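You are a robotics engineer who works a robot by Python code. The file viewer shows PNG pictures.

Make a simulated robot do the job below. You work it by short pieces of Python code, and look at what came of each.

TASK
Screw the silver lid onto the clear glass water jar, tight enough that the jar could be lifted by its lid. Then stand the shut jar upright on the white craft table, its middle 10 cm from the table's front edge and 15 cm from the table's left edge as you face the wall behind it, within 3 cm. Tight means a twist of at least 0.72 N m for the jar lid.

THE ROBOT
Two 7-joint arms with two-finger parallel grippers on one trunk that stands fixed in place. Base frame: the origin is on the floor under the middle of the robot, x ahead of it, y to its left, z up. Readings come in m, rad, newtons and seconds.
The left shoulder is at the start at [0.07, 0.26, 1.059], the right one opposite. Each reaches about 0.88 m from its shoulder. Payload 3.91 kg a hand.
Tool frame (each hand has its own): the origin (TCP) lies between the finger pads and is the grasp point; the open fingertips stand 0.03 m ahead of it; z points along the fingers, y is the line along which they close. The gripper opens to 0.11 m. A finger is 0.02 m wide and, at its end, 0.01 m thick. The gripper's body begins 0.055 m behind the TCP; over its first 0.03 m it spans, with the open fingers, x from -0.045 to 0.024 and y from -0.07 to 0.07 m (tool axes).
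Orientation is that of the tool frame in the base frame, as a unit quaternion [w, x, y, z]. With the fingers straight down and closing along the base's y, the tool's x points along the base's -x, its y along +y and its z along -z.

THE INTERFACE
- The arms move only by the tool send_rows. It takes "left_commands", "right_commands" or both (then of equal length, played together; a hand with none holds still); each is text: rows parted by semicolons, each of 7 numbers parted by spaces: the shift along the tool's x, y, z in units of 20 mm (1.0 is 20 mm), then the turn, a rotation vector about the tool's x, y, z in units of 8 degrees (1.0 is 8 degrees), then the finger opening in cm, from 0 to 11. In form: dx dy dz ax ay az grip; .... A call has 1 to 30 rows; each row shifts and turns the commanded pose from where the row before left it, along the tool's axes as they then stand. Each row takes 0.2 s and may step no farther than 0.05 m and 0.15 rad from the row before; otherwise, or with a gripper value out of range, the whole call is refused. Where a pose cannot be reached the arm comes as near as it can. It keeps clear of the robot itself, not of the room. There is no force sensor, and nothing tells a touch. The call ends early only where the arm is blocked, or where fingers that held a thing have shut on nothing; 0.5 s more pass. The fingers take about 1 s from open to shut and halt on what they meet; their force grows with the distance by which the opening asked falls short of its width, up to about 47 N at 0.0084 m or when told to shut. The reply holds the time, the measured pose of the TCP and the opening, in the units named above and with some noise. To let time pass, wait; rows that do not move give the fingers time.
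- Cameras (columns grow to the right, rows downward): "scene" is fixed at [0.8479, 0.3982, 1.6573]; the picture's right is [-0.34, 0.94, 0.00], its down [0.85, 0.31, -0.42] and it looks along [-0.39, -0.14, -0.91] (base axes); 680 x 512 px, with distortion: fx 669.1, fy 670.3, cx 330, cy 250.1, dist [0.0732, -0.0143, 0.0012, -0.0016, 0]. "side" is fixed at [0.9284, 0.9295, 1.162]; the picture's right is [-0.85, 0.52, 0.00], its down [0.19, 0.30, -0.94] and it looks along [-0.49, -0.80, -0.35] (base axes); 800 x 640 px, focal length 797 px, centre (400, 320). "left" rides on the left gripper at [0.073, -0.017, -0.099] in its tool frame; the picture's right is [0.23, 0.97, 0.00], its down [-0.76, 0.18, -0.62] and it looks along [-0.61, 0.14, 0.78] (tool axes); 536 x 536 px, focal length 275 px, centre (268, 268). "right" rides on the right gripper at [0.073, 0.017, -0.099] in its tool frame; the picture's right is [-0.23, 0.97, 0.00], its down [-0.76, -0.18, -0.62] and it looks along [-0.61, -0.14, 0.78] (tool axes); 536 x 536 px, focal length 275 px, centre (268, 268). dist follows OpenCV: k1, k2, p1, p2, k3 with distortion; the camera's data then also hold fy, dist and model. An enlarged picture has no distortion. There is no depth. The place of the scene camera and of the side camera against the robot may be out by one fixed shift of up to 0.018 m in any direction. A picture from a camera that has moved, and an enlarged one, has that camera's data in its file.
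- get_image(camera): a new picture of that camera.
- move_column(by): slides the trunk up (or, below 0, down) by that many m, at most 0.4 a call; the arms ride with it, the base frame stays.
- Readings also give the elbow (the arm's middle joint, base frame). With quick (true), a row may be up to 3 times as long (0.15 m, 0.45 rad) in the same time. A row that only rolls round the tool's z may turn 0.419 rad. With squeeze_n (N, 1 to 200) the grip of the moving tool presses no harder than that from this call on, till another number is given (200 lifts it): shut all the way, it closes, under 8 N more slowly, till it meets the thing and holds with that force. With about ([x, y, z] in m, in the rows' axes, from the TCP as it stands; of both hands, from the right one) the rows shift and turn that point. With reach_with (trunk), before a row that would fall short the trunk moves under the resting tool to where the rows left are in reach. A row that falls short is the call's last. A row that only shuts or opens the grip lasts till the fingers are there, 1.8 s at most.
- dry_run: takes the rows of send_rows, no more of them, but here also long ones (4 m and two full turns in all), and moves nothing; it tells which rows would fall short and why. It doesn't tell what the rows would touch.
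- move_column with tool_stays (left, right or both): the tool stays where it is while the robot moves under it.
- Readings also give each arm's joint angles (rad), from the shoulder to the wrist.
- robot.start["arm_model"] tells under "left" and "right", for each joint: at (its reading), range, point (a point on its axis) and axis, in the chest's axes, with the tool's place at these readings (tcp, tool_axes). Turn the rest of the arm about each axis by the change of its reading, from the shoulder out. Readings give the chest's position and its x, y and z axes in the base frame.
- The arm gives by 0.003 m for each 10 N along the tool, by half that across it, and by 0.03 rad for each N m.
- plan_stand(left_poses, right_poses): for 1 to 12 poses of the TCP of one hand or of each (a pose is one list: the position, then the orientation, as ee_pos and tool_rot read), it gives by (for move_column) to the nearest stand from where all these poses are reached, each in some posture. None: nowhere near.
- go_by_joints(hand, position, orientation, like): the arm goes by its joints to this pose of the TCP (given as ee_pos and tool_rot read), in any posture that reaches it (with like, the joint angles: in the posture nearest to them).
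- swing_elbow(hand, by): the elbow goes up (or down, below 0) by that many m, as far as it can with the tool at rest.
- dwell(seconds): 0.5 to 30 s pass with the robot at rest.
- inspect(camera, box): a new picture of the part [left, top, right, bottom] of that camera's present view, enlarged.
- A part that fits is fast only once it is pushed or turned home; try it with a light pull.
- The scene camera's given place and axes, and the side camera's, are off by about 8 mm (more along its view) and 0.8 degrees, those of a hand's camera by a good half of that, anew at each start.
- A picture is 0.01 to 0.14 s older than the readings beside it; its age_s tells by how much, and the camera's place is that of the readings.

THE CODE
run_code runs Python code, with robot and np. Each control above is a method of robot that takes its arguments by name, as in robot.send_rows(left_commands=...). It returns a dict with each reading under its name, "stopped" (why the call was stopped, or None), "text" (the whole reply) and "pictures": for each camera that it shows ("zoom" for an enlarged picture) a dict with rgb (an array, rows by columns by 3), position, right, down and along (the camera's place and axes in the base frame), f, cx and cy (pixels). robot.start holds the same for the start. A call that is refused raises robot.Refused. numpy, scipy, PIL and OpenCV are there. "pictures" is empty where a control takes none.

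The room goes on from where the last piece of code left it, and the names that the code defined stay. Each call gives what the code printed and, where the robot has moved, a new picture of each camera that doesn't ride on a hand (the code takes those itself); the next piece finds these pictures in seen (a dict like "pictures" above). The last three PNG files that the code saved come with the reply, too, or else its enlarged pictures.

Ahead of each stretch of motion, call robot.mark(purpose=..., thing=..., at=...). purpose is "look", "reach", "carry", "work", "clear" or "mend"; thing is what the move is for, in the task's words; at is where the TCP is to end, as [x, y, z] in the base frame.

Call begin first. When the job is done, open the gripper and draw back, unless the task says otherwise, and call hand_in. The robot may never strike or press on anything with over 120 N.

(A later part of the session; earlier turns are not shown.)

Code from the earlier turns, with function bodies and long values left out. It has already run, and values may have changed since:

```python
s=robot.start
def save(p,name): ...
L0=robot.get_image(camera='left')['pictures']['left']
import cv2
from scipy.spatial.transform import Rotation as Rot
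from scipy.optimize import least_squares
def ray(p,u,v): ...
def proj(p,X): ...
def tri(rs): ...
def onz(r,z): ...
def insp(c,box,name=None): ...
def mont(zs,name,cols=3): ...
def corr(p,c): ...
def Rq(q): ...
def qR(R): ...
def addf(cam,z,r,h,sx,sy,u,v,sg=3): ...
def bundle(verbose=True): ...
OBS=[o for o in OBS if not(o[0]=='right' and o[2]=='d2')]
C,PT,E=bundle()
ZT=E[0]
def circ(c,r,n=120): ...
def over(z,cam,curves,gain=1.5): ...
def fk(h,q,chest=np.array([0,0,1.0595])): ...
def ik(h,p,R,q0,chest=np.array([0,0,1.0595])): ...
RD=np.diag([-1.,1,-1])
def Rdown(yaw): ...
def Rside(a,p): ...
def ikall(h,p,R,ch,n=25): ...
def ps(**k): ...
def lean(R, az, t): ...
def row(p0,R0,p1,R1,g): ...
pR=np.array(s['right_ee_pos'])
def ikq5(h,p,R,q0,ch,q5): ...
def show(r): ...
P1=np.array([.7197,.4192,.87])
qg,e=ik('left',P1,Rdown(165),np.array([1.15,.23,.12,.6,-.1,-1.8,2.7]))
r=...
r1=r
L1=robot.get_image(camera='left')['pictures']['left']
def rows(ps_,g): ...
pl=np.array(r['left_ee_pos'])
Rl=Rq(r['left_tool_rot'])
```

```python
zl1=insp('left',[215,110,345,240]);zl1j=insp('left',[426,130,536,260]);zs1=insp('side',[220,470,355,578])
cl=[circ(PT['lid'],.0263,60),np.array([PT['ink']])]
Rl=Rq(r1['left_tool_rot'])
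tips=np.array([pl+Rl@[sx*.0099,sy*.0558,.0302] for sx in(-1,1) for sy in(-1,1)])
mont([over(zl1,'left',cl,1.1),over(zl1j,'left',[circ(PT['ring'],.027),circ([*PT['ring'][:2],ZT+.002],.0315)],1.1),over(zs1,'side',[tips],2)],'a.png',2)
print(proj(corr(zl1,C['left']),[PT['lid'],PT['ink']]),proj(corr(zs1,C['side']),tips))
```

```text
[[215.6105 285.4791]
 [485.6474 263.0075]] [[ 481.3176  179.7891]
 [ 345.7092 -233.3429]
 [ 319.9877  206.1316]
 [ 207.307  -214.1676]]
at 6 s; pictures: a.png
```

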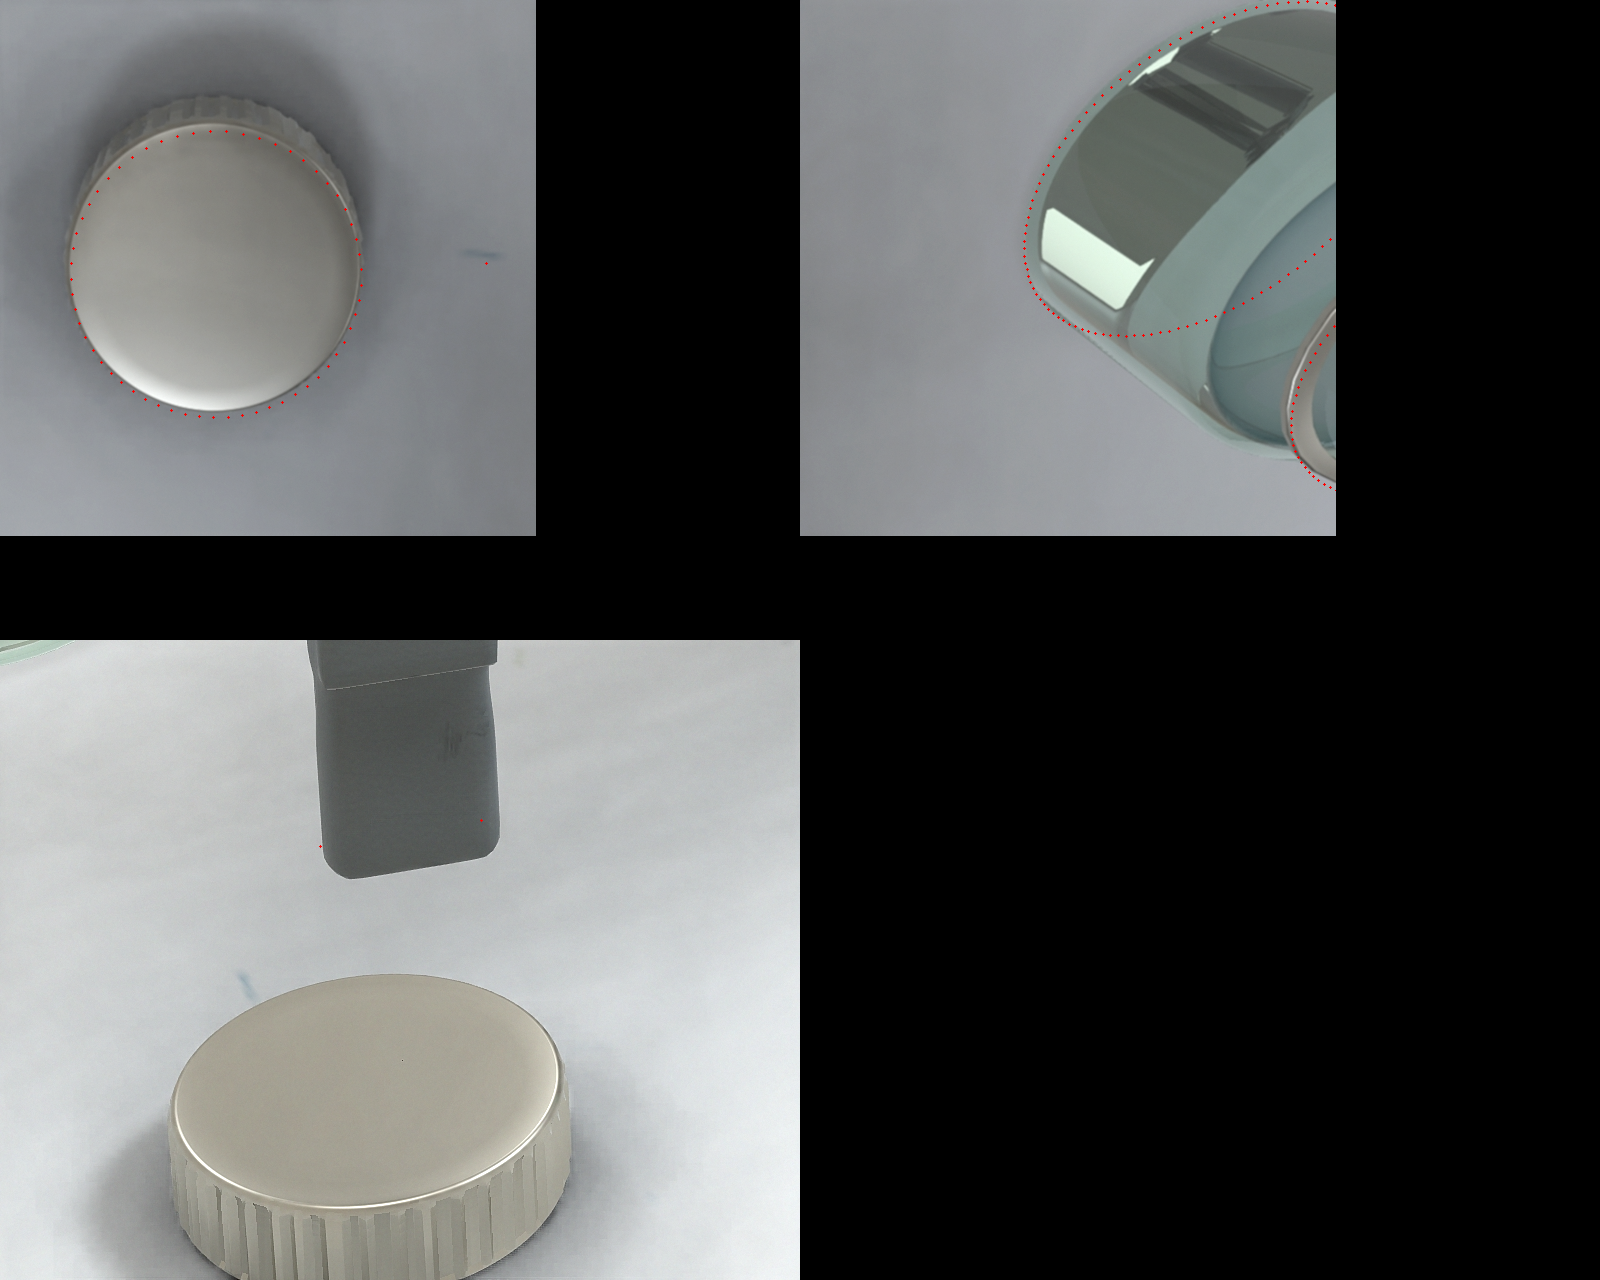

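```python
OBS+=[('left',zl1,'lid',214.2,278.3,1.5),('left',zl1,'ink',482,255,2)]
addf('side',zs1,r1,'left',1,-1,322,206,5)
C,PT,E=bundle();ZT=E[0]
def path(keys,n,ease=True):
    """keys: list of (pos,R,grip) evenly timed; cubic through positions; n rows"""
    from scipy.interpolate import PchipInterpolator as PC
    from scipy.spatial.transform import Slerp
    ts=np.array([k[3] for k in keys]) if len(keys[0])>3 else np.linspace(0,1,len(keys))
    u=np.linspace(0,1,n+1)
    if ease: u=0.5*u+0.5*(3*u**2-2*u**3)
    u=np.clip(u,0,1)
    P=PC(ts,np.array([k[0] for k in keys],float))(u);Rs=Slerp(ts,Rot.from_matrix([k[1] for k in keys]))(u).as_matrix();G=np.interp(u,ts,[k[2] for k in keys])
    print('max step',np.linalg.norm(np.diff(P,axis=0),axis=1).max().round(4),max(Rot.from_matrix(Rs[i].T@Rs[i+1]).magnitude() for i in range(n)).__round__(3))
    return ';'.join(row(P[i],Rs[i],P[i+1],Rs[i+1],G[i+1]) for i in range(n))
def cur(r,h): return np.array(r[h+'_ee_pos']),Rq(r[h+'_tool_rot'])
# clearance of right camera from jar axis
for pit in(15,18,20):
    R=Rside(42,pit);p=np.array([0,0,.776])-R[:,2]*.013
    print(pit,[ (round(float(np.linalg.norm((p+R@v)[:2])),3),round(float((p+R@v)[2]),3)) for v in([.073,.017,-.099],[.086,.017,-.09],[.1,.017,-.11],[.024,0,-.055],[-.045,0,-.08],[-.01,0,.03],[-.05,0,-.19])])
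```

```text
cost 11.637615180479745 [0.7505 0.0099 0.0302 0.0009] [0.0012 0.0001 0.001  0.0002]
scene [ 0.0037  0.006  -0.0177 -0.0059  0.0064  0.0033]
side [ 0.0055  0.0013 -0.0078  0.009   0.0031  0.0077]
left [ 0.0018 -0.0015  0.0005 -0.0019 -0.0065 -0.0035]
right [ 0.0024 -0.0025 -0.0074 -0.0103 -0.0025  0.0059]
corner [0.5266 0.5998 0.7494] [0.0005 0.0004 0.0012]
d1 [0.6199 0.1256 0.7505] [0.0005 0.0005 0.0012]
d2 [0.6835 0.1391 0.7505] [0.0005 0.0005 0.0012]
d3 [0.6852 0.1883 0.7505] [0.0006 0.0005 0.0012]
d4 [0.8506 0.1451 0.7505] [0.0005 0.0006 0.0012]
ink [0.7184 0.3683 0.7505] [0.0004 0.0004 0.0012]
lid [0.7208 0.4194 0.7643] [0.0003 0.0003 0.0012]
mc [0.5846 0.0919 0.753 ] [0.0005 0.0005 0.0011]
pc [0.5926 0.0747 0.7542] [0.0005 0.0005 0.0012]
pq [0.8904 0.1399 0.7541] [0.0005 0.0007 0.0013]
ring [0.7137 0.2345 0.8178] [0.0005 0.0006 0.0013]
[('side', 'f', array([ 4.4, -1.7]))]
15 [(0.091, 0.876), (0.079, 0.886), (0.094, 0.904), (0.059, 0.817), (0.101, 0.757), (0.014, 0.762), (0.209, 0.78)]
18 [(0.086, 0.88), (0.073, 0.89), (0.088, 0.909), (0.057, 0.82), (0.102, 0.762), (0.013, 0.761), (0.209, 0.791)]
20 [(0.082, 0.883), (0.069, 0.892), (0.083, 0.912), (0.056, 0.822), (0.103, 0.766), (0.013, 0.761), (0.208, 0.798)]
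at 6 s; pictures: none, as the robot has not moved
```

```python
JX=PT['ring'][:2].copy();LX=PT['lid'][:2].copy()
RS=Rside(42,17);PG=np.array([*JX,.782])-RS[:,2]*.017;PRE=PG-RS[:,2]*.07
print(PG,PRE,np.degrees(Rot.from_matrix(RD.T@RS).magnitude()))
pr,Rr=cur(r1,'right');pl,Rl=cur(r1,'left')
from scipy.spatial.transform import Slerp
sl=Slerp([0,1],Rot.from_matrix([Rr,RS]))
keysR=[(pr,Rr,11,0),(np.array([.585,.105,.875]),sl(.78).as_matrix(),11,.7),(PRE,RS,11,1)]
n=26
cR=path(keysR,n)
PLID=np.array([*LX,ZT+.0302+.0025])
cL=path([(pl,Rl,11),(PLID,Rdown(165),7.2)],n)
def simrows(h,txt,p,R,q,ch):
    out=[]
    for rw in txt.split(';'):
        v=np.array(rw.split(),float);p=p+R@v[:3]*.02;R=R@Rot.from_rotvec(np.radians(v[3:6]*8)).as_matrix()
        q,e=ik(h,p,R,np.array(q),ch);out.append((p,R,q,e))
    return out
for p,R,q,e in simrows('right',cR,pr,Rr,r1['right_joint angles'],np.array([0,0,1.06]))[1::3]:
    print(p.round(3),R[:,2].round(2),q.round(2),round(e,2),'low',min((p+R@v)[2] for v in([-.045,.02,-.058],[-.045,-.02,-.058],[-.01,.066,.03],[-.01,-.066,.03],[-.02,.08,-.055],[-.02,-.08,-.055])).round(3))
print(robot.dry_run(left_commands=cL,right_commands=cR)['text'])
```

```text
[0.7016 0.2236 0.787 ] [0.6518 0.1788 0.8074] 146.51432808472404
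max step 0.0193 0.137
max step 0.0042 0.0
[ 0.5   -0.009  1.1  ] [-0.03  0.08 -1.  ] [ 2.59 -0.08 -2.32  1.47 -0.64  1.11 -2.87] 0.0 low 1.064
[0.508 0.004 1.059] [-0.05  0.25 -0.97] [ 2.44  0.05 -2.19  1.54 -0.63  0.93 -2.61] 0.0 low 1.015
[0.521 0.023 1.012] [-0.03  0.45 -0.89] [ 2.26  0.17 -2.07  1.63 -0.57  0.66 -2.31] 0.0 low 0.96
[0.539 0.047 0.964] [ 0.07  0.63 -0.77] [ 2.06  0.26 -2.    1.72 -0.47  0.34 -2.04] 0.0 low 0.908
[0.56  0.074 0.918] [ 0.23  0.75 -0.62] [ 1.86  0.29 -1.95  1.76 -0.34 -0.01 -1.83] 0.0 low 0.866
[0.583 0.103 0.878] [ 0.42  0.78 -0.47] [ 1.65  0.25 -1.91  1.74 -0.2  -0.34 -1.69] 0.0 low 0.836
[0.608 0.131 0.846] [ 0.55  0.74 -0.38] [ 1.51  0.17 -1.89  1.62 -0.08 -0.51 -1.64] 0.0 low 0.813
[0.633 0.159 0.822] [ 0.65  0.69 -0.33] [ 1.4   0.07 -1.87  1.47  0.02 -0.59 -1.61] 0.0 low 0.797
[0.652 0.179 0.807] [ 0.71  0.64 -0.29] [ 1.32 -0.01 -1.85  1.32  0.08 -0.63 -1.57] 0.0 low 0.781
every row is in reach
at 6 s; pictures: scene, side
```

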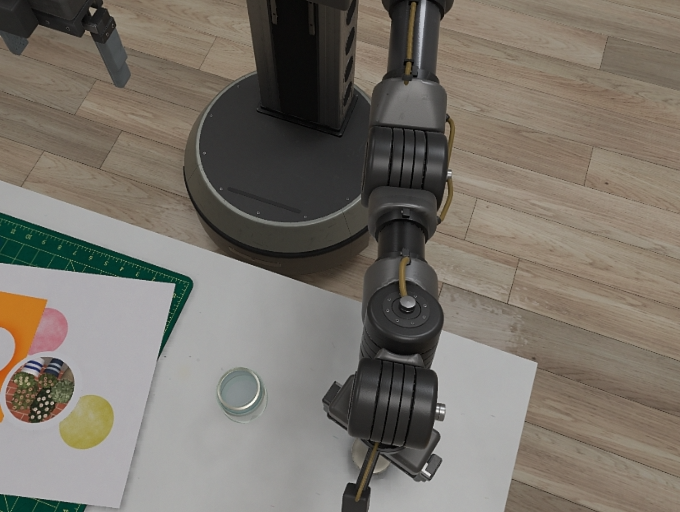

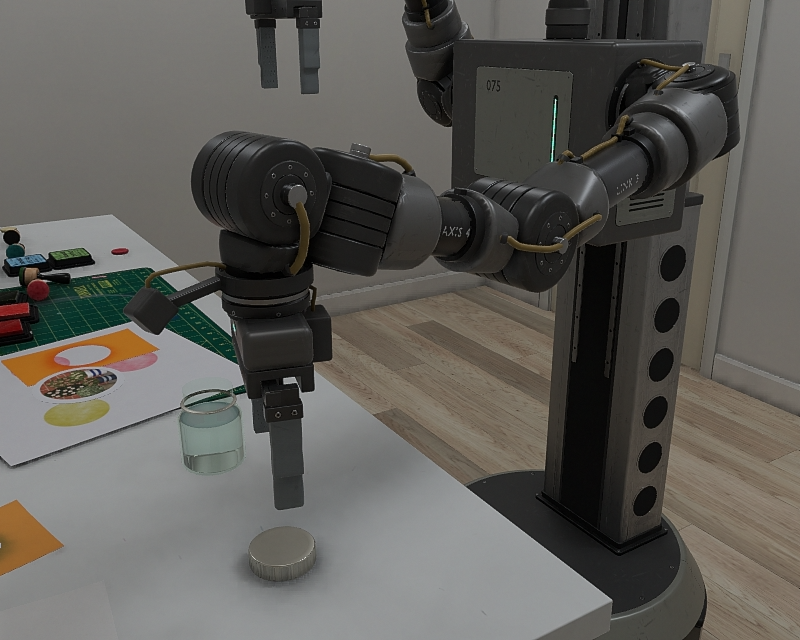

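```python
cL=path([(P1,Rdown(165),11),(PLID,Rdown(165),7.2)],n)
robot.mark(purpose='reach',thing='silver lid and clear glass water jar',at=PLID.tolist())
r=r2=robot.send_rows(left_commands=cL,right_commands=cR);show(r)
L2=robot.get_image(camera='left')['pictures']['left'];R2=robot.get_image(camera='right')['pictures']['right']
J=PT['ring']
mont([over(L2,'left',[circ(PT['lid'],.0263,40)],1),over(R2,'right',[circ(J,.027,40),circ([*JX,ZT+.002],.0315,40),circ([*JX,.833],.0243,40)],1.2)],'a.png',2)
z=insp('side',[200,480,380,624],'b.png')
```

```text
max step 0.0042 0.0
t 11.5 stopped None chest [-0.0003, 0.0003, 1.0607]
left [0.7203, 0.4189, 0.7839] z [ 0.0015 -0.0042 -1.    ] yaw 164.71 open 0.0731 [1.155, 0.223, 0.113, 0.616, -0.056, -1.784, 2.683]
right [0.6523, 0.1776, 0.8052] z [ 0.7087  0.643  -0.2902] yaw -137.75 open 0.1101 [1.306, -0.003, -1.82, 1.325, 0.082, -0.623, -1.607]
at 12 s; pictures: scene, side, a.png, b.png
```

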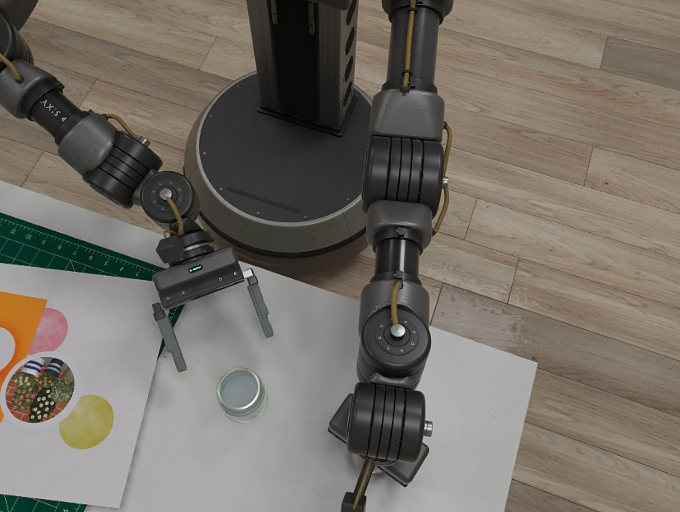

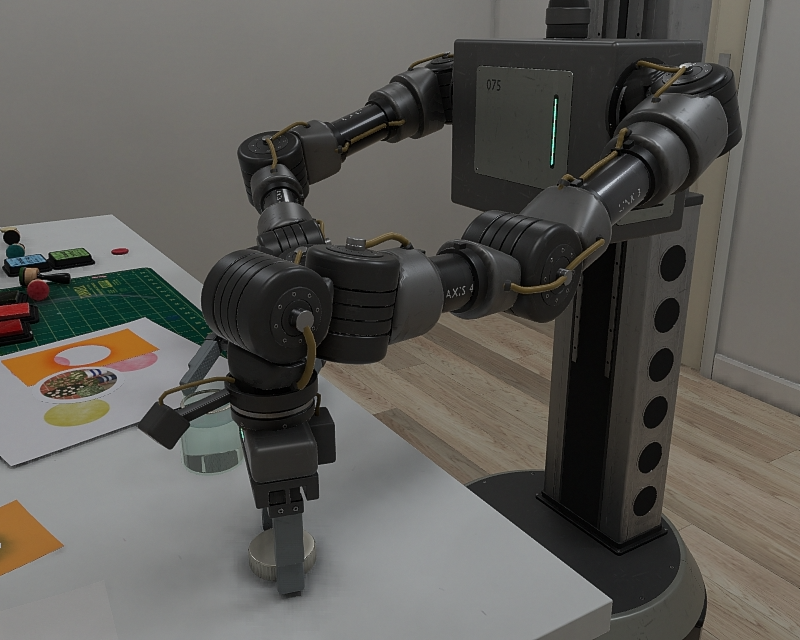

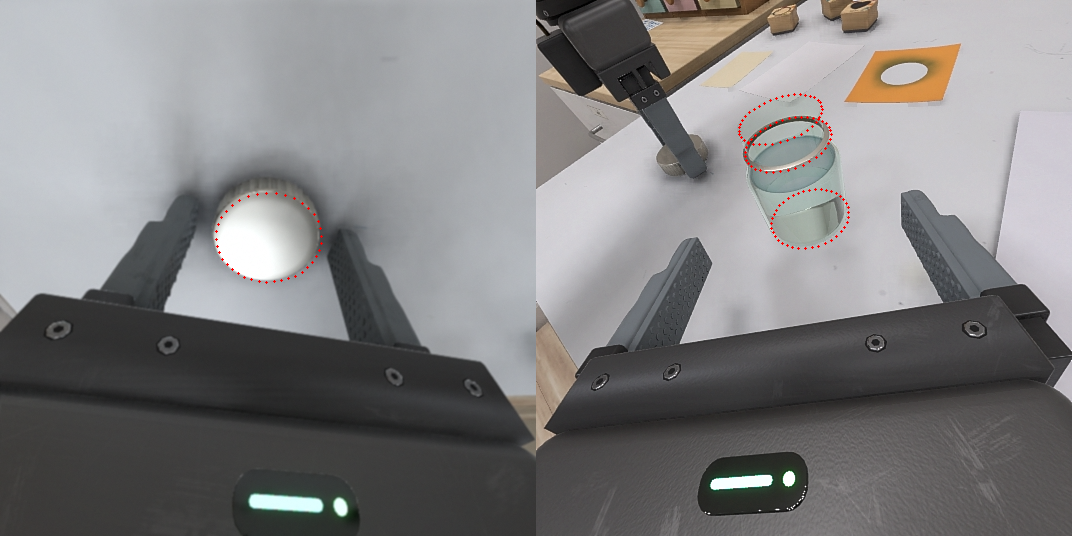

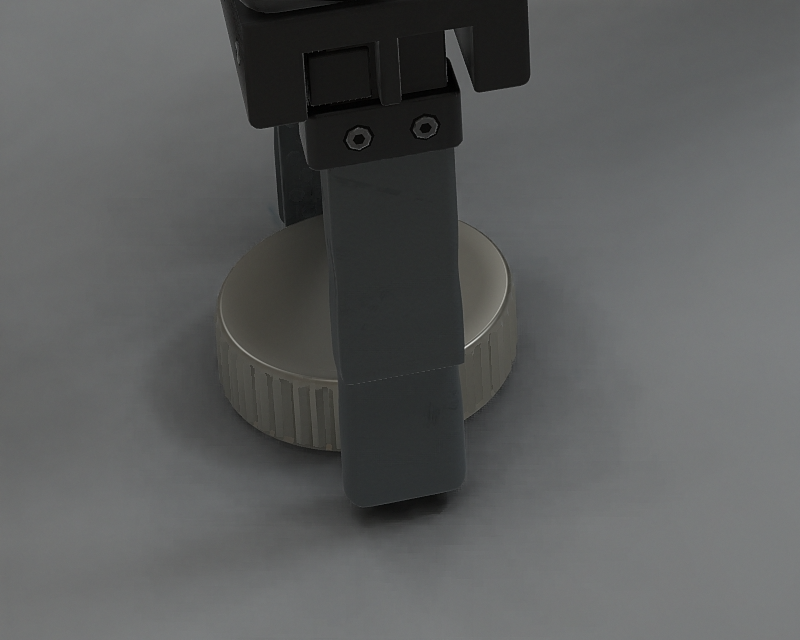

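```python
zl2=insp('left',[198,162,338,302]);zr2=insp('right',[175,85,345,255]);zr2l=insp('right',[100,110,190,200])
robot.mark(purpose='reach',thing='silver lid',at=PLID.tolist())
r=r3=robot.send_rows(left_commands='0 0 0 0 0 0 0');show(r)
zl3=insp('left',[198,162,338,302]);zr3l=insp('right',[100,110,190,200])
mont([over(zl2,'left',[circ(PT['lid'],.0263,40)],1),over(zl3,'left',[circ(PT['lid'],.0263,40)],1),over(zr2,'right',[circ(J,.027,40),circ([*JX,ZT+.002],.0315,40),circ([*JX,.833],.0243,40)],1.2),over(zr3l,'right',[circ(PT['lid'],.0263,40)],1.3)],'a.png',2)
```

```text
t 12.8 stopped None chest [-0.0002, 0.0005, 1.0607]
left [0.7199, 0.4204, 0.783] z [-0.0005 -0.004  -1.    ] yaw 164.83 open 0.0524 [1.155, 0.223, 0.113, 0.616, -0.054, -1.784, 2.681]
right [0.6512, 0.1794, 0.8064] z [ 0.7087  0.643  -0.2902] yaw -137.75 open 0.1101 [1.306, -0.005, -1.82, 1.323, 0.082, -0.621, -1.609]
at 13 s; pictures: scene, side, a.png
```

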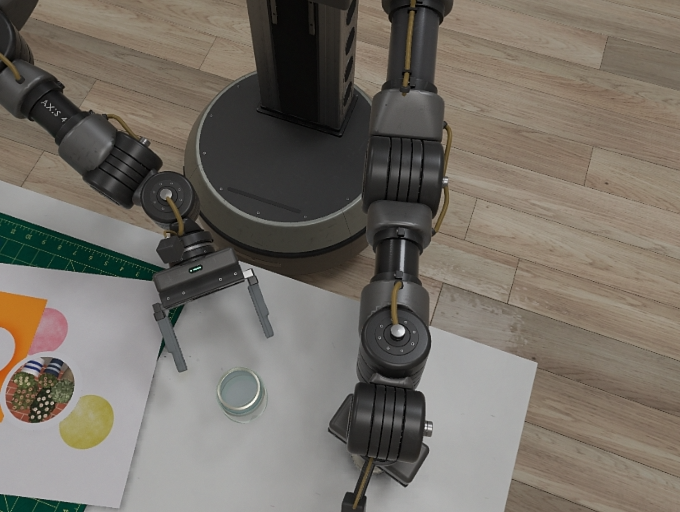

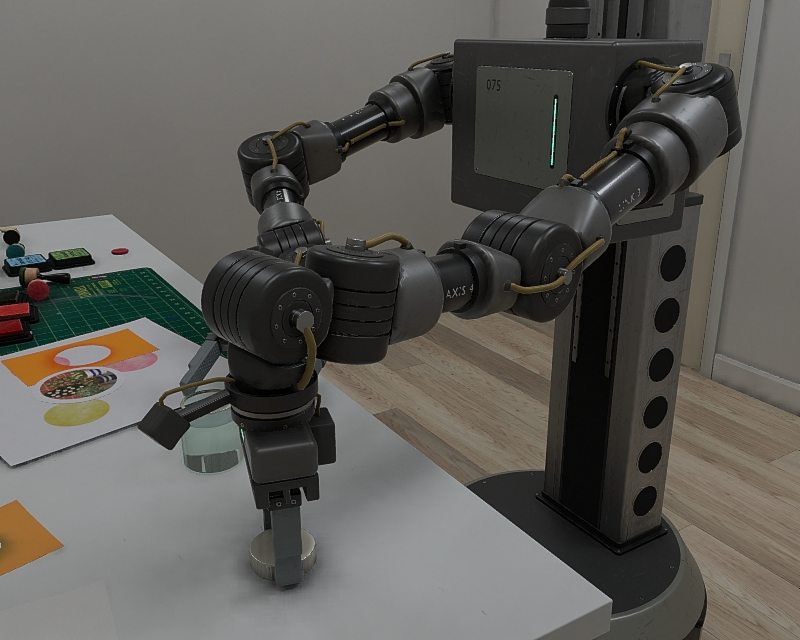

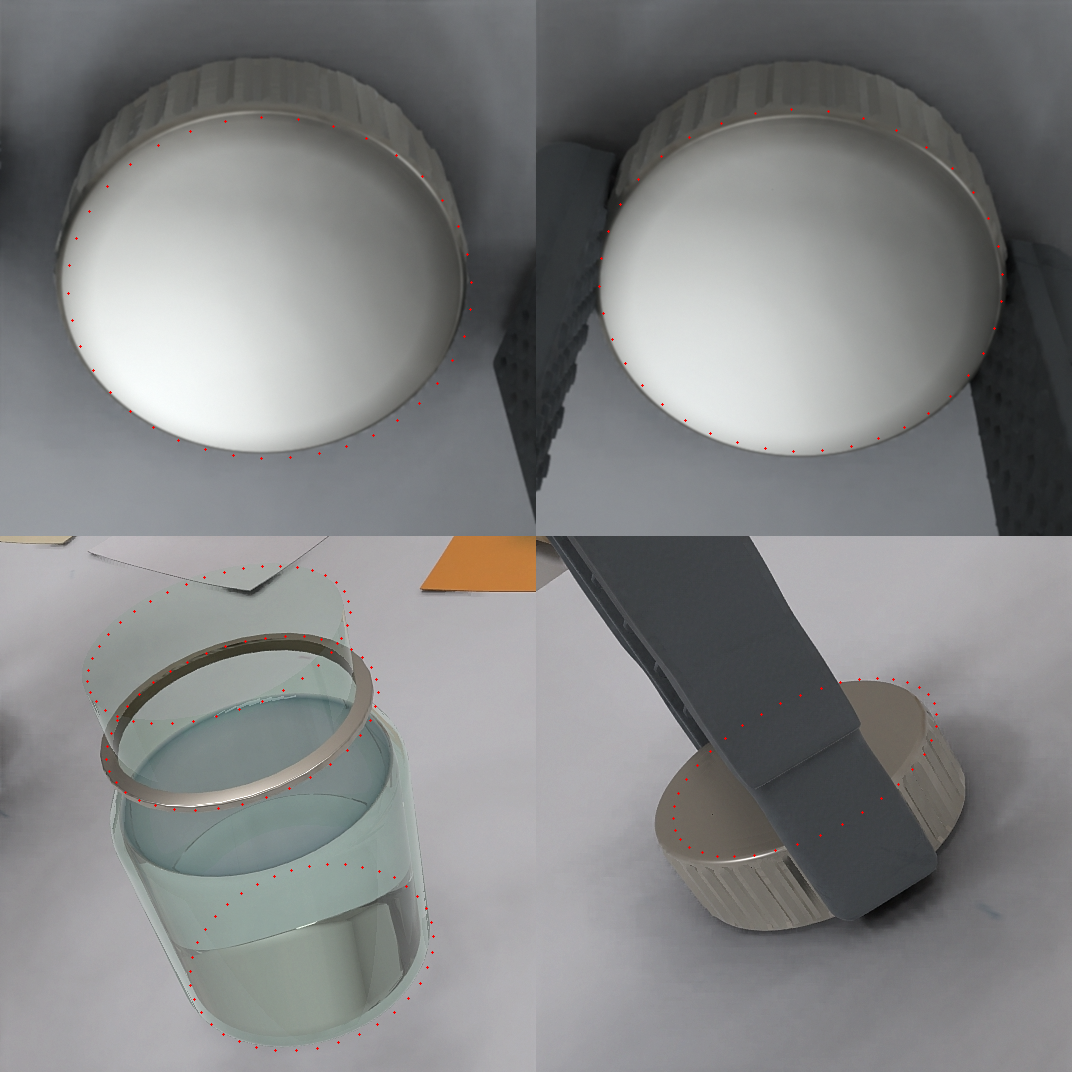

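```python
robot.mark(purpose='carry',thing='silver lid',at=[float(JX[0]),float(JX[1]),.856])
r=r4=robot.move_column(by=0.05,tool_stays='right');show(r)
def toolcam(rep,h):
    z=rep['pictures'].get('zoom') or rep['pictures'][h];p,R=cur(rep,h);q=dict(z)
    q['position']=R.T@(np.array(z['position'])-p)
    for k in('right','down','along'): q[k]=R.T@np.array(z[k])
    return q
rep=robot.inspect(camera='left',box=[198,162,338,302]);print(rep.keys())
zl4=rep['pictures']['zoom']
mont([zl3,zl4],'a.png',2)
z=insp('side',[200,440,380,584],'b.png')
```

```text
t 14.3 stopped None chest [0.001, 0.0006, 1.1085]
left [0.7212, 0.4205, 0.8333] z [-0.0005 -0.004  -1.    ] yaw 164.83 open 0.0524 [1.157, 0.222, 0.099, 0.613, -0.002, -1.782, 2.635]
right [0.6513, 0.1797, 0.8061] z [ 0.7072  0.6439 -0.292 ] yaw -137.64 open 0.1101 [1.234, -0.04, -1.902, 1.211, 0.19, -0.56, -1.635]
dict_keys(['stopped', 'text', '3.83 times; it has an f, cx and cy of its own', 'pictures'])
at 14 s; pictures: scene, side, a.png, b.png
```

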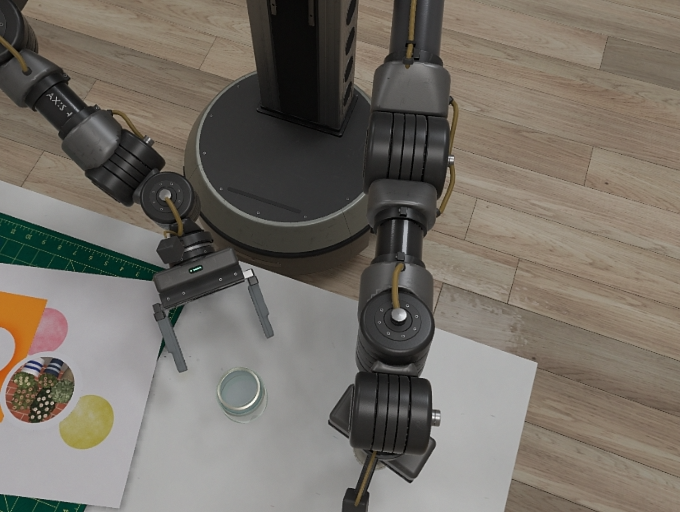

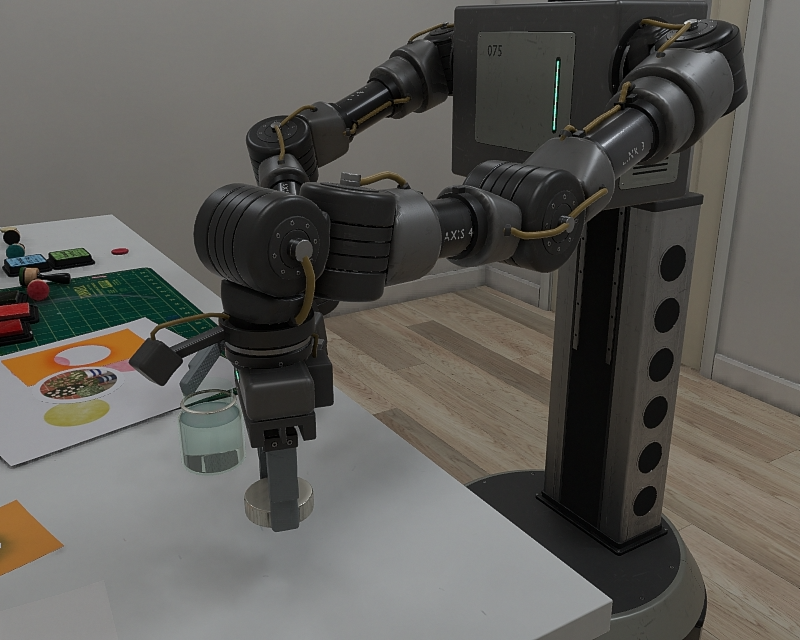

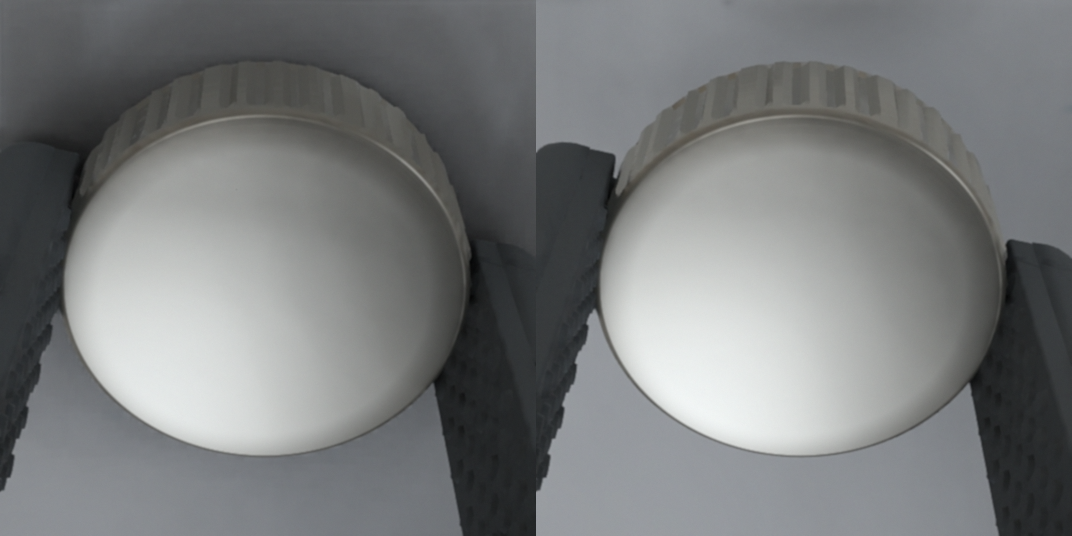

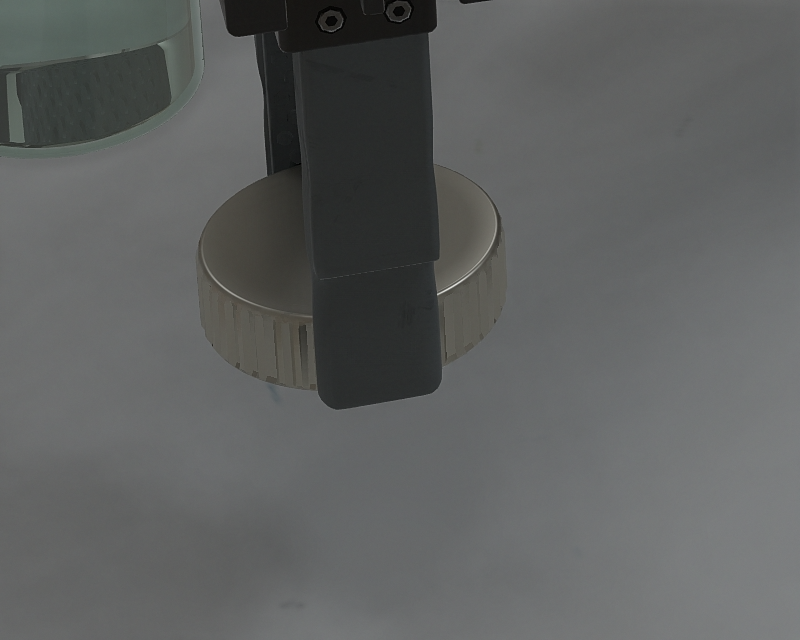

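```python
def totool(z,r,h):
    p,R=cur(r,h);q=dict(z);q['position']=R.T@(np.array(z['position'])-p)
    for k in('right','down','along'): q[k]=R.T@np.array(z[k])
    return q
tz=totool(zl4,r4,'left');print(tz['position'],tz['along'],totool(L0,s,'left')['position'],totool(L0,s,'left')['along'])
tc=corr(tz,C['left'])
pts=[(64,283),(466,282),(264,456),(262,113),(120,402),(410,402)]
for zz in(.0175,.0185,.0195):
    Q=np.array([onz(ray(tc,*p),zz)[:2] for p in pts])
    so=least_squares(lambda x:np.linalg.norm(Q-x[:2],axis=1)-x[2],[0,0,.026]);print(zz,so.x,so.fun.round(4))
pl=np.array([.7208,.4200,.833]);pr=PRE.copy()
PH=np.array([*JX,.876])
n=14
cL=path([(pl,Rdown(165),0,0),(np.array([.718,.345,.872]),Rdown(165),0,.45),(PH,Rdown(165),0,1)],n)
cR=path([(pr,RS,11,0),(PG-RS[:,2]*.02,RS,10,.7),(PG,RS,8,1)],n)
print(robot.dry_run(left_commands=cL,right_commands=cR)['text'])
W=[(PH,Rdown(165))]+[(np.array([*JX,.853]),Rdown(y)) for y in range(165,-171,-30)]
print(robot.dry_run(left_commands=cL+';'+rows(W,0),right_commands=cR+';0 0 0 0 0 0 6.3'*(len(W)-1))['text'])
```

```text
[ 0.0742 -0.016  -0.0991] [-0.606   0.1391  0.7832] [ 0.0731 -0.0173 -0.0994] [-0.6068  0.1411  0.7823]
0.0175 [0.002 0.001 0.026] [-0.0001  0.      0.0002  0.0001 -0.     -0.0002]
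0.0185 [0.0013 0.0011 0.0262] [-0.0001  0.      0.0002  0.0001 -0.     -0.0002]
0.0195 [0.0007 0.0012 0.0264] [-0.0001  0.      0.0002  0.0001 -0.     -0.0002]
max step 0.0169 0.0
max step 0.0063 0.0
every row is in reach
every row is in reach
at 14 s; pictures: scene, side
```

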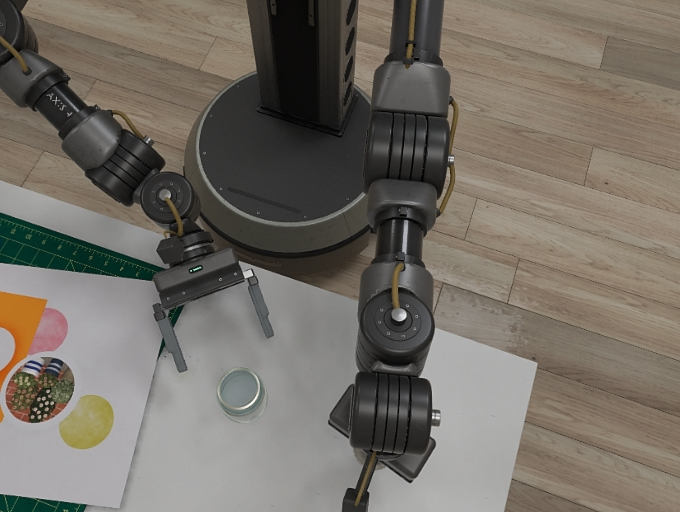

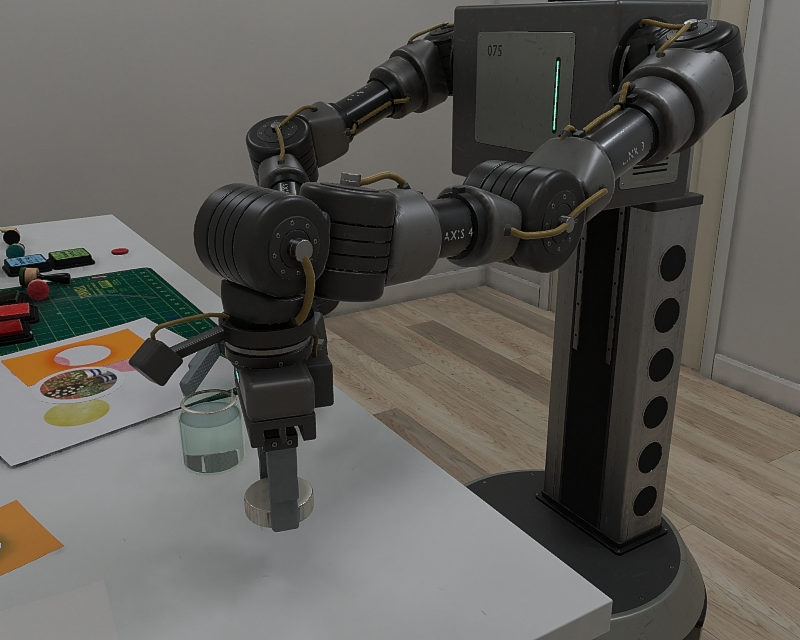

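```python
robot.mark(purpose='carry',thing='silver lid',at=PH.tolist())
r=r5=robot.send_rows(left_commands=cL,right_commands=cR);show(r)
L5=robot.get_image(camera='left')['pictures']['left'];R5=robot.get_image(camera='right')['pictures']['right']
mont([L5,R5],'a.png',2)
z=insp('side',[110,330,310,490],'b.png')
```

```text
t 17.7 stopped None chest [0.0009, 0.0005, 1.1085]
left [0.713, 0.236, 0.8752] z [-0.0005 -0.004  -1.    ] yaw 164.83 open 0.0524 [1.094, -0.024, -0.091, 0.915, 0.169, -2.012, 2.787]
right [0.7012, 0.2234, 0.7859] z [ 0.7081  0.6426 -0.2927] yaw -137.76 open 0.08 [1.166, -0.283, -1.883, 0.667, 0.14, -0.271, -1.59]
at 18 s; pictures: scene, side, a.png, b.png
```

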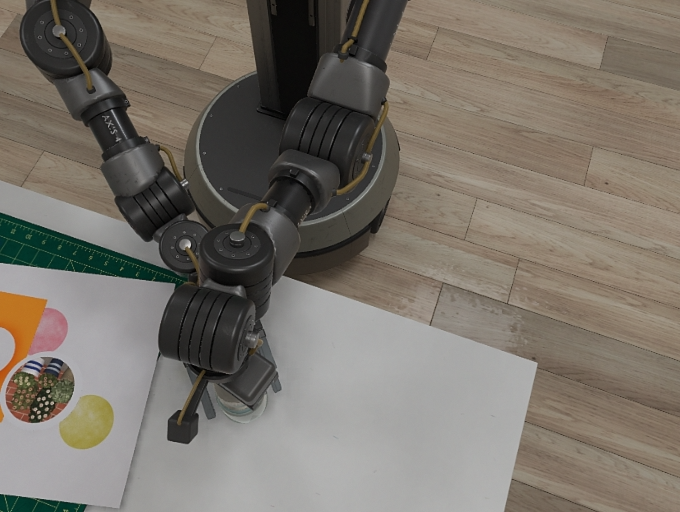

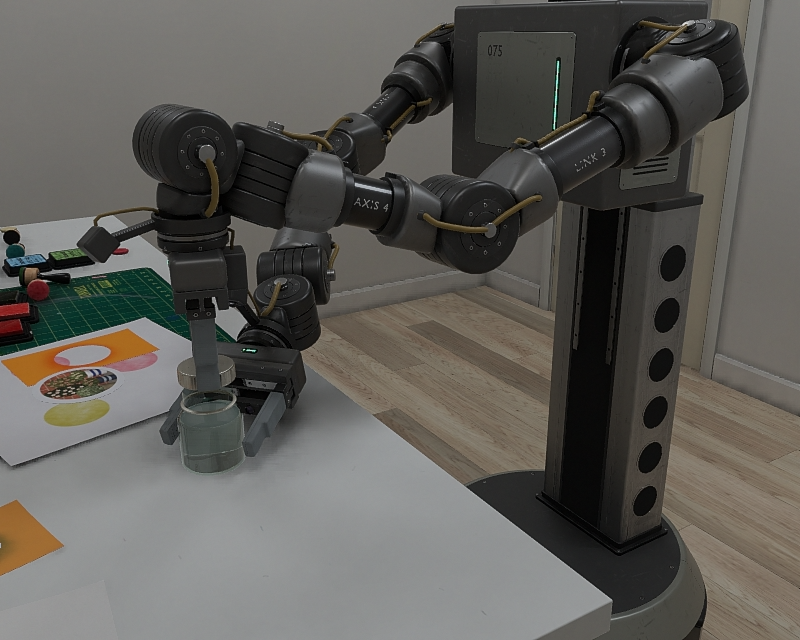

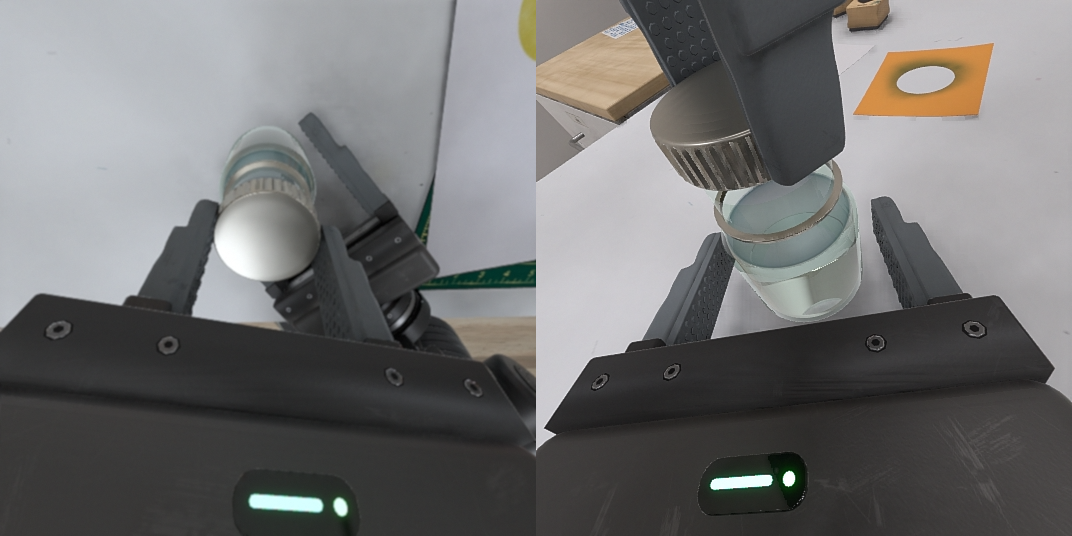

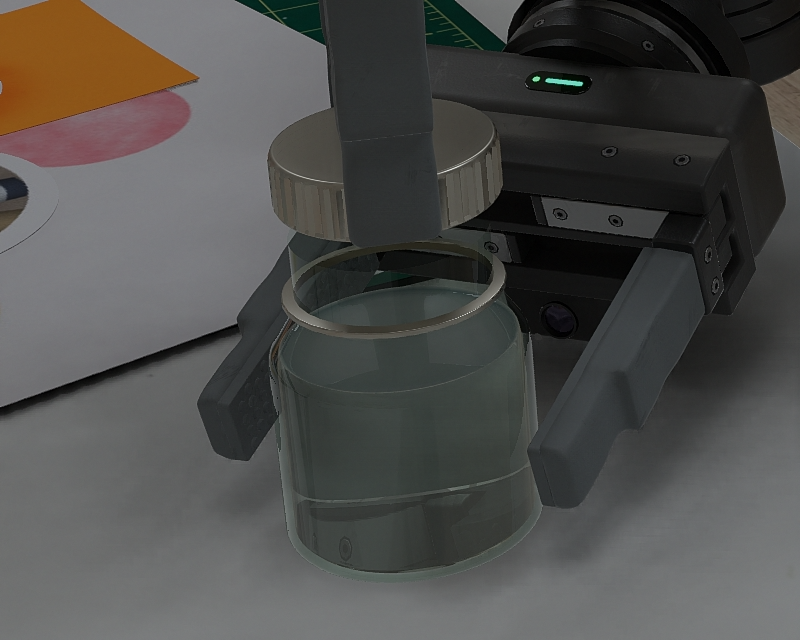

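```python
robot.mark(purpose='reach',thing='clear glass water jar',at=PG.tolist())
r=r6=robot.send_rows(right_commands='0 0 0 0 0 0 0');show(r)
zs6=insp('side',[140,345,275,453],'a.png');zr6=insp('right',[90,40,370,320],'b.png');zl6=insp('left',[180,110,360,290],'c.png')
```

```text
t 18.7 stopped None chest [0.0009, 0.0005, 1.1085]
left [0.713, 0.236, 0.8754] z [-0.0005 -0.004  -1.    ] yaw 164.83 open 0.0524 [1.094, -0.024, -0.091, 0.913, 0.169, -2.012, 2.787]
right [0.7012, 0.2233, 0.7858] z [ 0.709   0.6414 -0.2932] yaw -137.82 open 0.0629 [1.166, -0.283, -1.883, 0.667, 0.141, -0.271, -1.59]
at 19 s; pictures: scene, side, a.png, b.png, c.png
```

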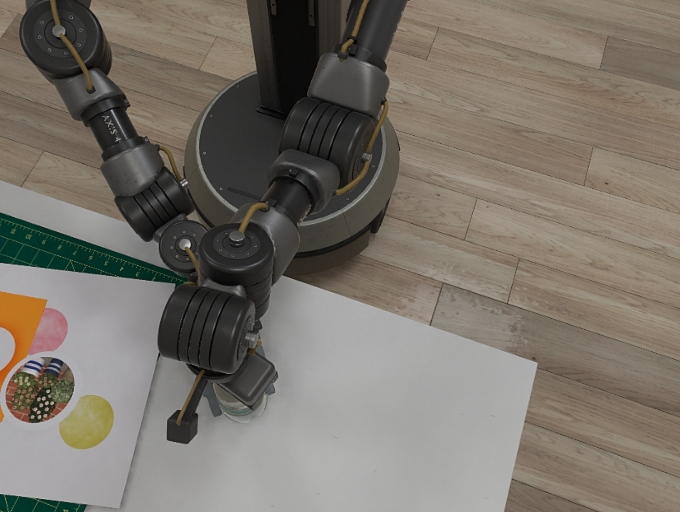

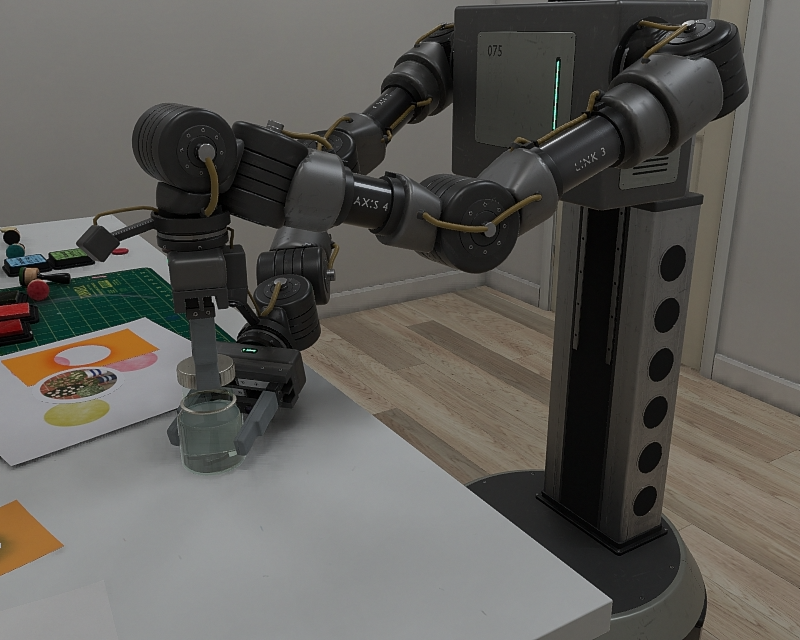

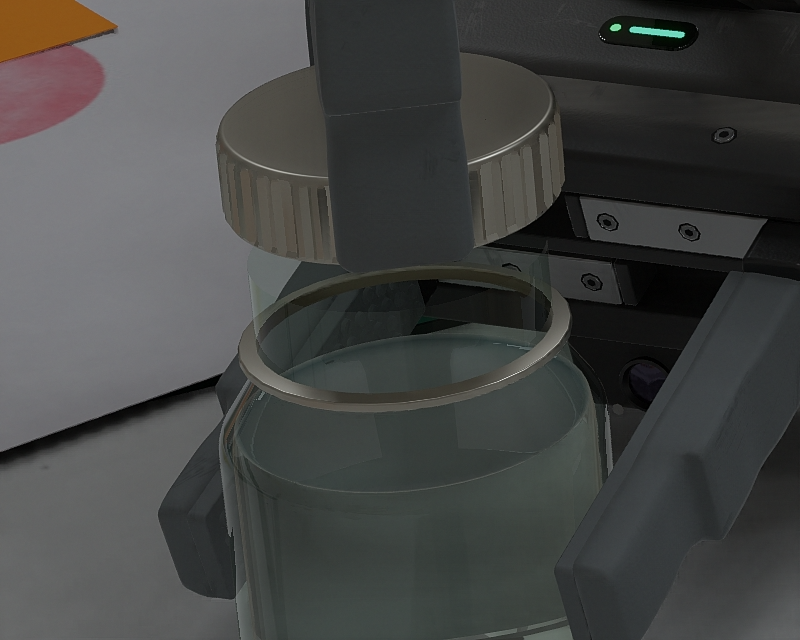

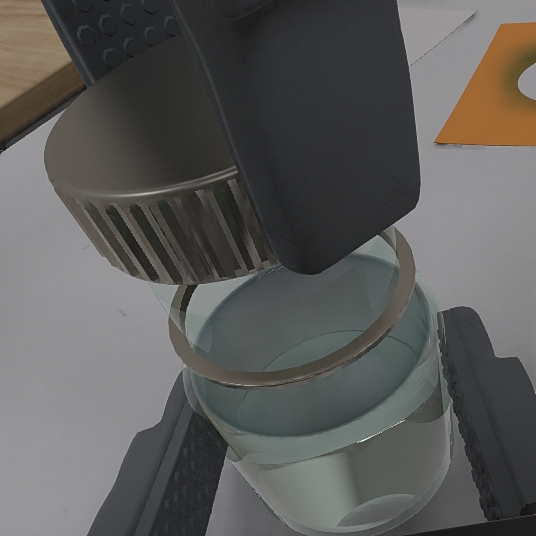

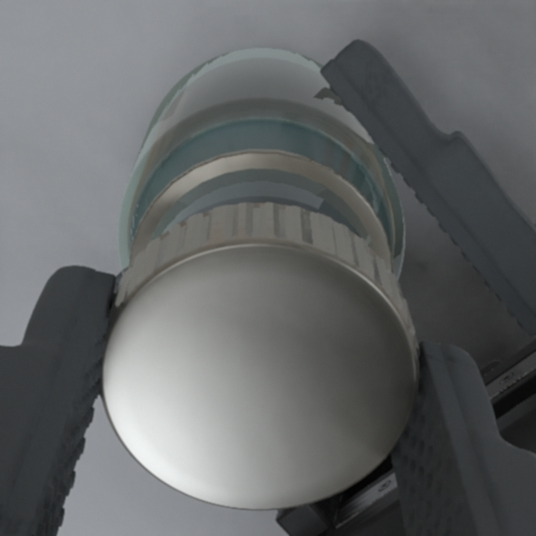

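```python
D6=[('side',zs6,[(219,140),(556,101),(260,173),(300,178),(500,151),(530,132),(250,90),(290,73),(500,60),(535,74)],[(238,355),(573,318),(380,412),(300,400),(480,394),(540,362),(510,271),(280,297)]),
('right',zr6,[(45,157),(57,118),(90,88),(150,50),(80,191),(130,197),(200,181)],[(169,328),(415,265),(200,377),(260,391),(330,372),(390,322),(400,231),(178,291)]),
('left',zl6,[(104,375),(417,375),(260,510),(250,244),(150,473),(150,279),(370,287)],[(260,150),(200,166),(150,208),(320,161),(370,204),(134,240),(387,245)])]
def res(x):
    o=[]
    for i,(c,z,lp,rp) in enumerate(D6):
        q=corr(z,C[c]);q['position']=q['position']+x[8+3*i:11+3*i]
        for pts,cc,rr in((lp,x[:3],x[6]),(rp,x[3:6],x[7])):
            uv=proj(q,circ(cc,rr,3000));ce=proj(q,cc)[0]
            for p in pts:
                Q=onz(ray(q,*p),cc[2]);d=np.linalg.norm(Q[:2]-cc[:2])-rr
                n_=(Q-cc)/np.linalg.norm(Q-cc);dd=ray(q,*p)[1]
                o.append(d/np.hypot(1,(n_@dd)/dd[2])/.0003)
        o+=list(x[8+3*i:11+3*i]/.0012)
    o+=[(x[6]-.0263)/.0003,(x[7]-.027)/.0004]
    return np.array(o)
so=least_squares(res,np.r_[.713,.235,.857,.713,.235,.818,.0263,.027,np.zeros(9)],x_scale=.001)
print(so.x,so.cost,'lid-ring',so.x[:3]-so.x[3:6])
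X6=so.x
```

```text
[ 0.7125  0.2351  0.857   0.7129  0.2349  0.8172  0.0266  0.0273 -0.0008
  0.0001 -0.0009  0.0006 -0.0002 -0.      0.0002  0.0002  0.0009] 25.03645859067374 lid-ring [-0.0004  0.0002  0.0399]
at 19 s; pictures: none, as the robot has not moved
```

```python
pc=PH.copy();pn=pc+[.0004,-.0002,-.020]
robot.mark(purpose='carry',thing='silver lid',at=pn.tolist())
r=r7=robot.send_rows(left_commands=path([(pc,Rdown(165),0),(pn,Rdown(165),0)],7));show(r)
zs7=insp('side',[140,345,275,453],'a.png');zr7=insp('right',[90,40,370,320],'b.png');zl7=insp('left',[180,110,360,290],'c.png')
def track(a,b,box,sr=170):
    A=cv2.cvtColor(np.array(a['rgb']),cv2.COLOR_RGB2GRAY).astype(np.float32);B=cv2.cvtColor(np.array(b['rgb']),cv2.COLOR_RGB2GRAY).astype(np.float32)
    x0,y0,x1,y1=box;X0=max(0,x0-sr);Y0=max(0,y0-sr)
    m=cv2.matchTemplate(B[Y0:y1+sr,X0:x1+sr],A[y0:y1,x0:x1],cv2.TM_CCOEFF_NORMED);_,v,_,l=cv2.minMaxLoc(m)
    return l[0]+X0-x0,l[1]+Y0-y0,round(v,2)
print(track(zs6,zs7,(240,100,520,190)),np.diff(proj(corr(zs6,C['side']),[X6[:3]+[0,.03,0],X6[:3]+[0,.03,0]+pn-pc]),axis=0))
```

```text
max step 0.0036 0.0
t 20.3 stopped None chest [0.0007, 0.0005, 1.1085]
left [0.714, 0.2343, 0.8574] z [ 0.0015 -0.0042 -1.    ] yaw 164.83 open 0.0524 [1.073, -0.028, -0.091, 0.895, 0.176, -1.974, 2.782]
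right [0.7013, 0.2231, 0.7858] z [ 0.709   0.6414 -0.2932] yaw -137.82 open 0.0629 [1.166, -0.283, -1.883, 0.665, 0.14, -0.271, -1.59]
(5, 102, 0.96) [[  7.8249 114.3122]]
at 20 s; pictures: scene, side, a.png, b.png, c.png
```

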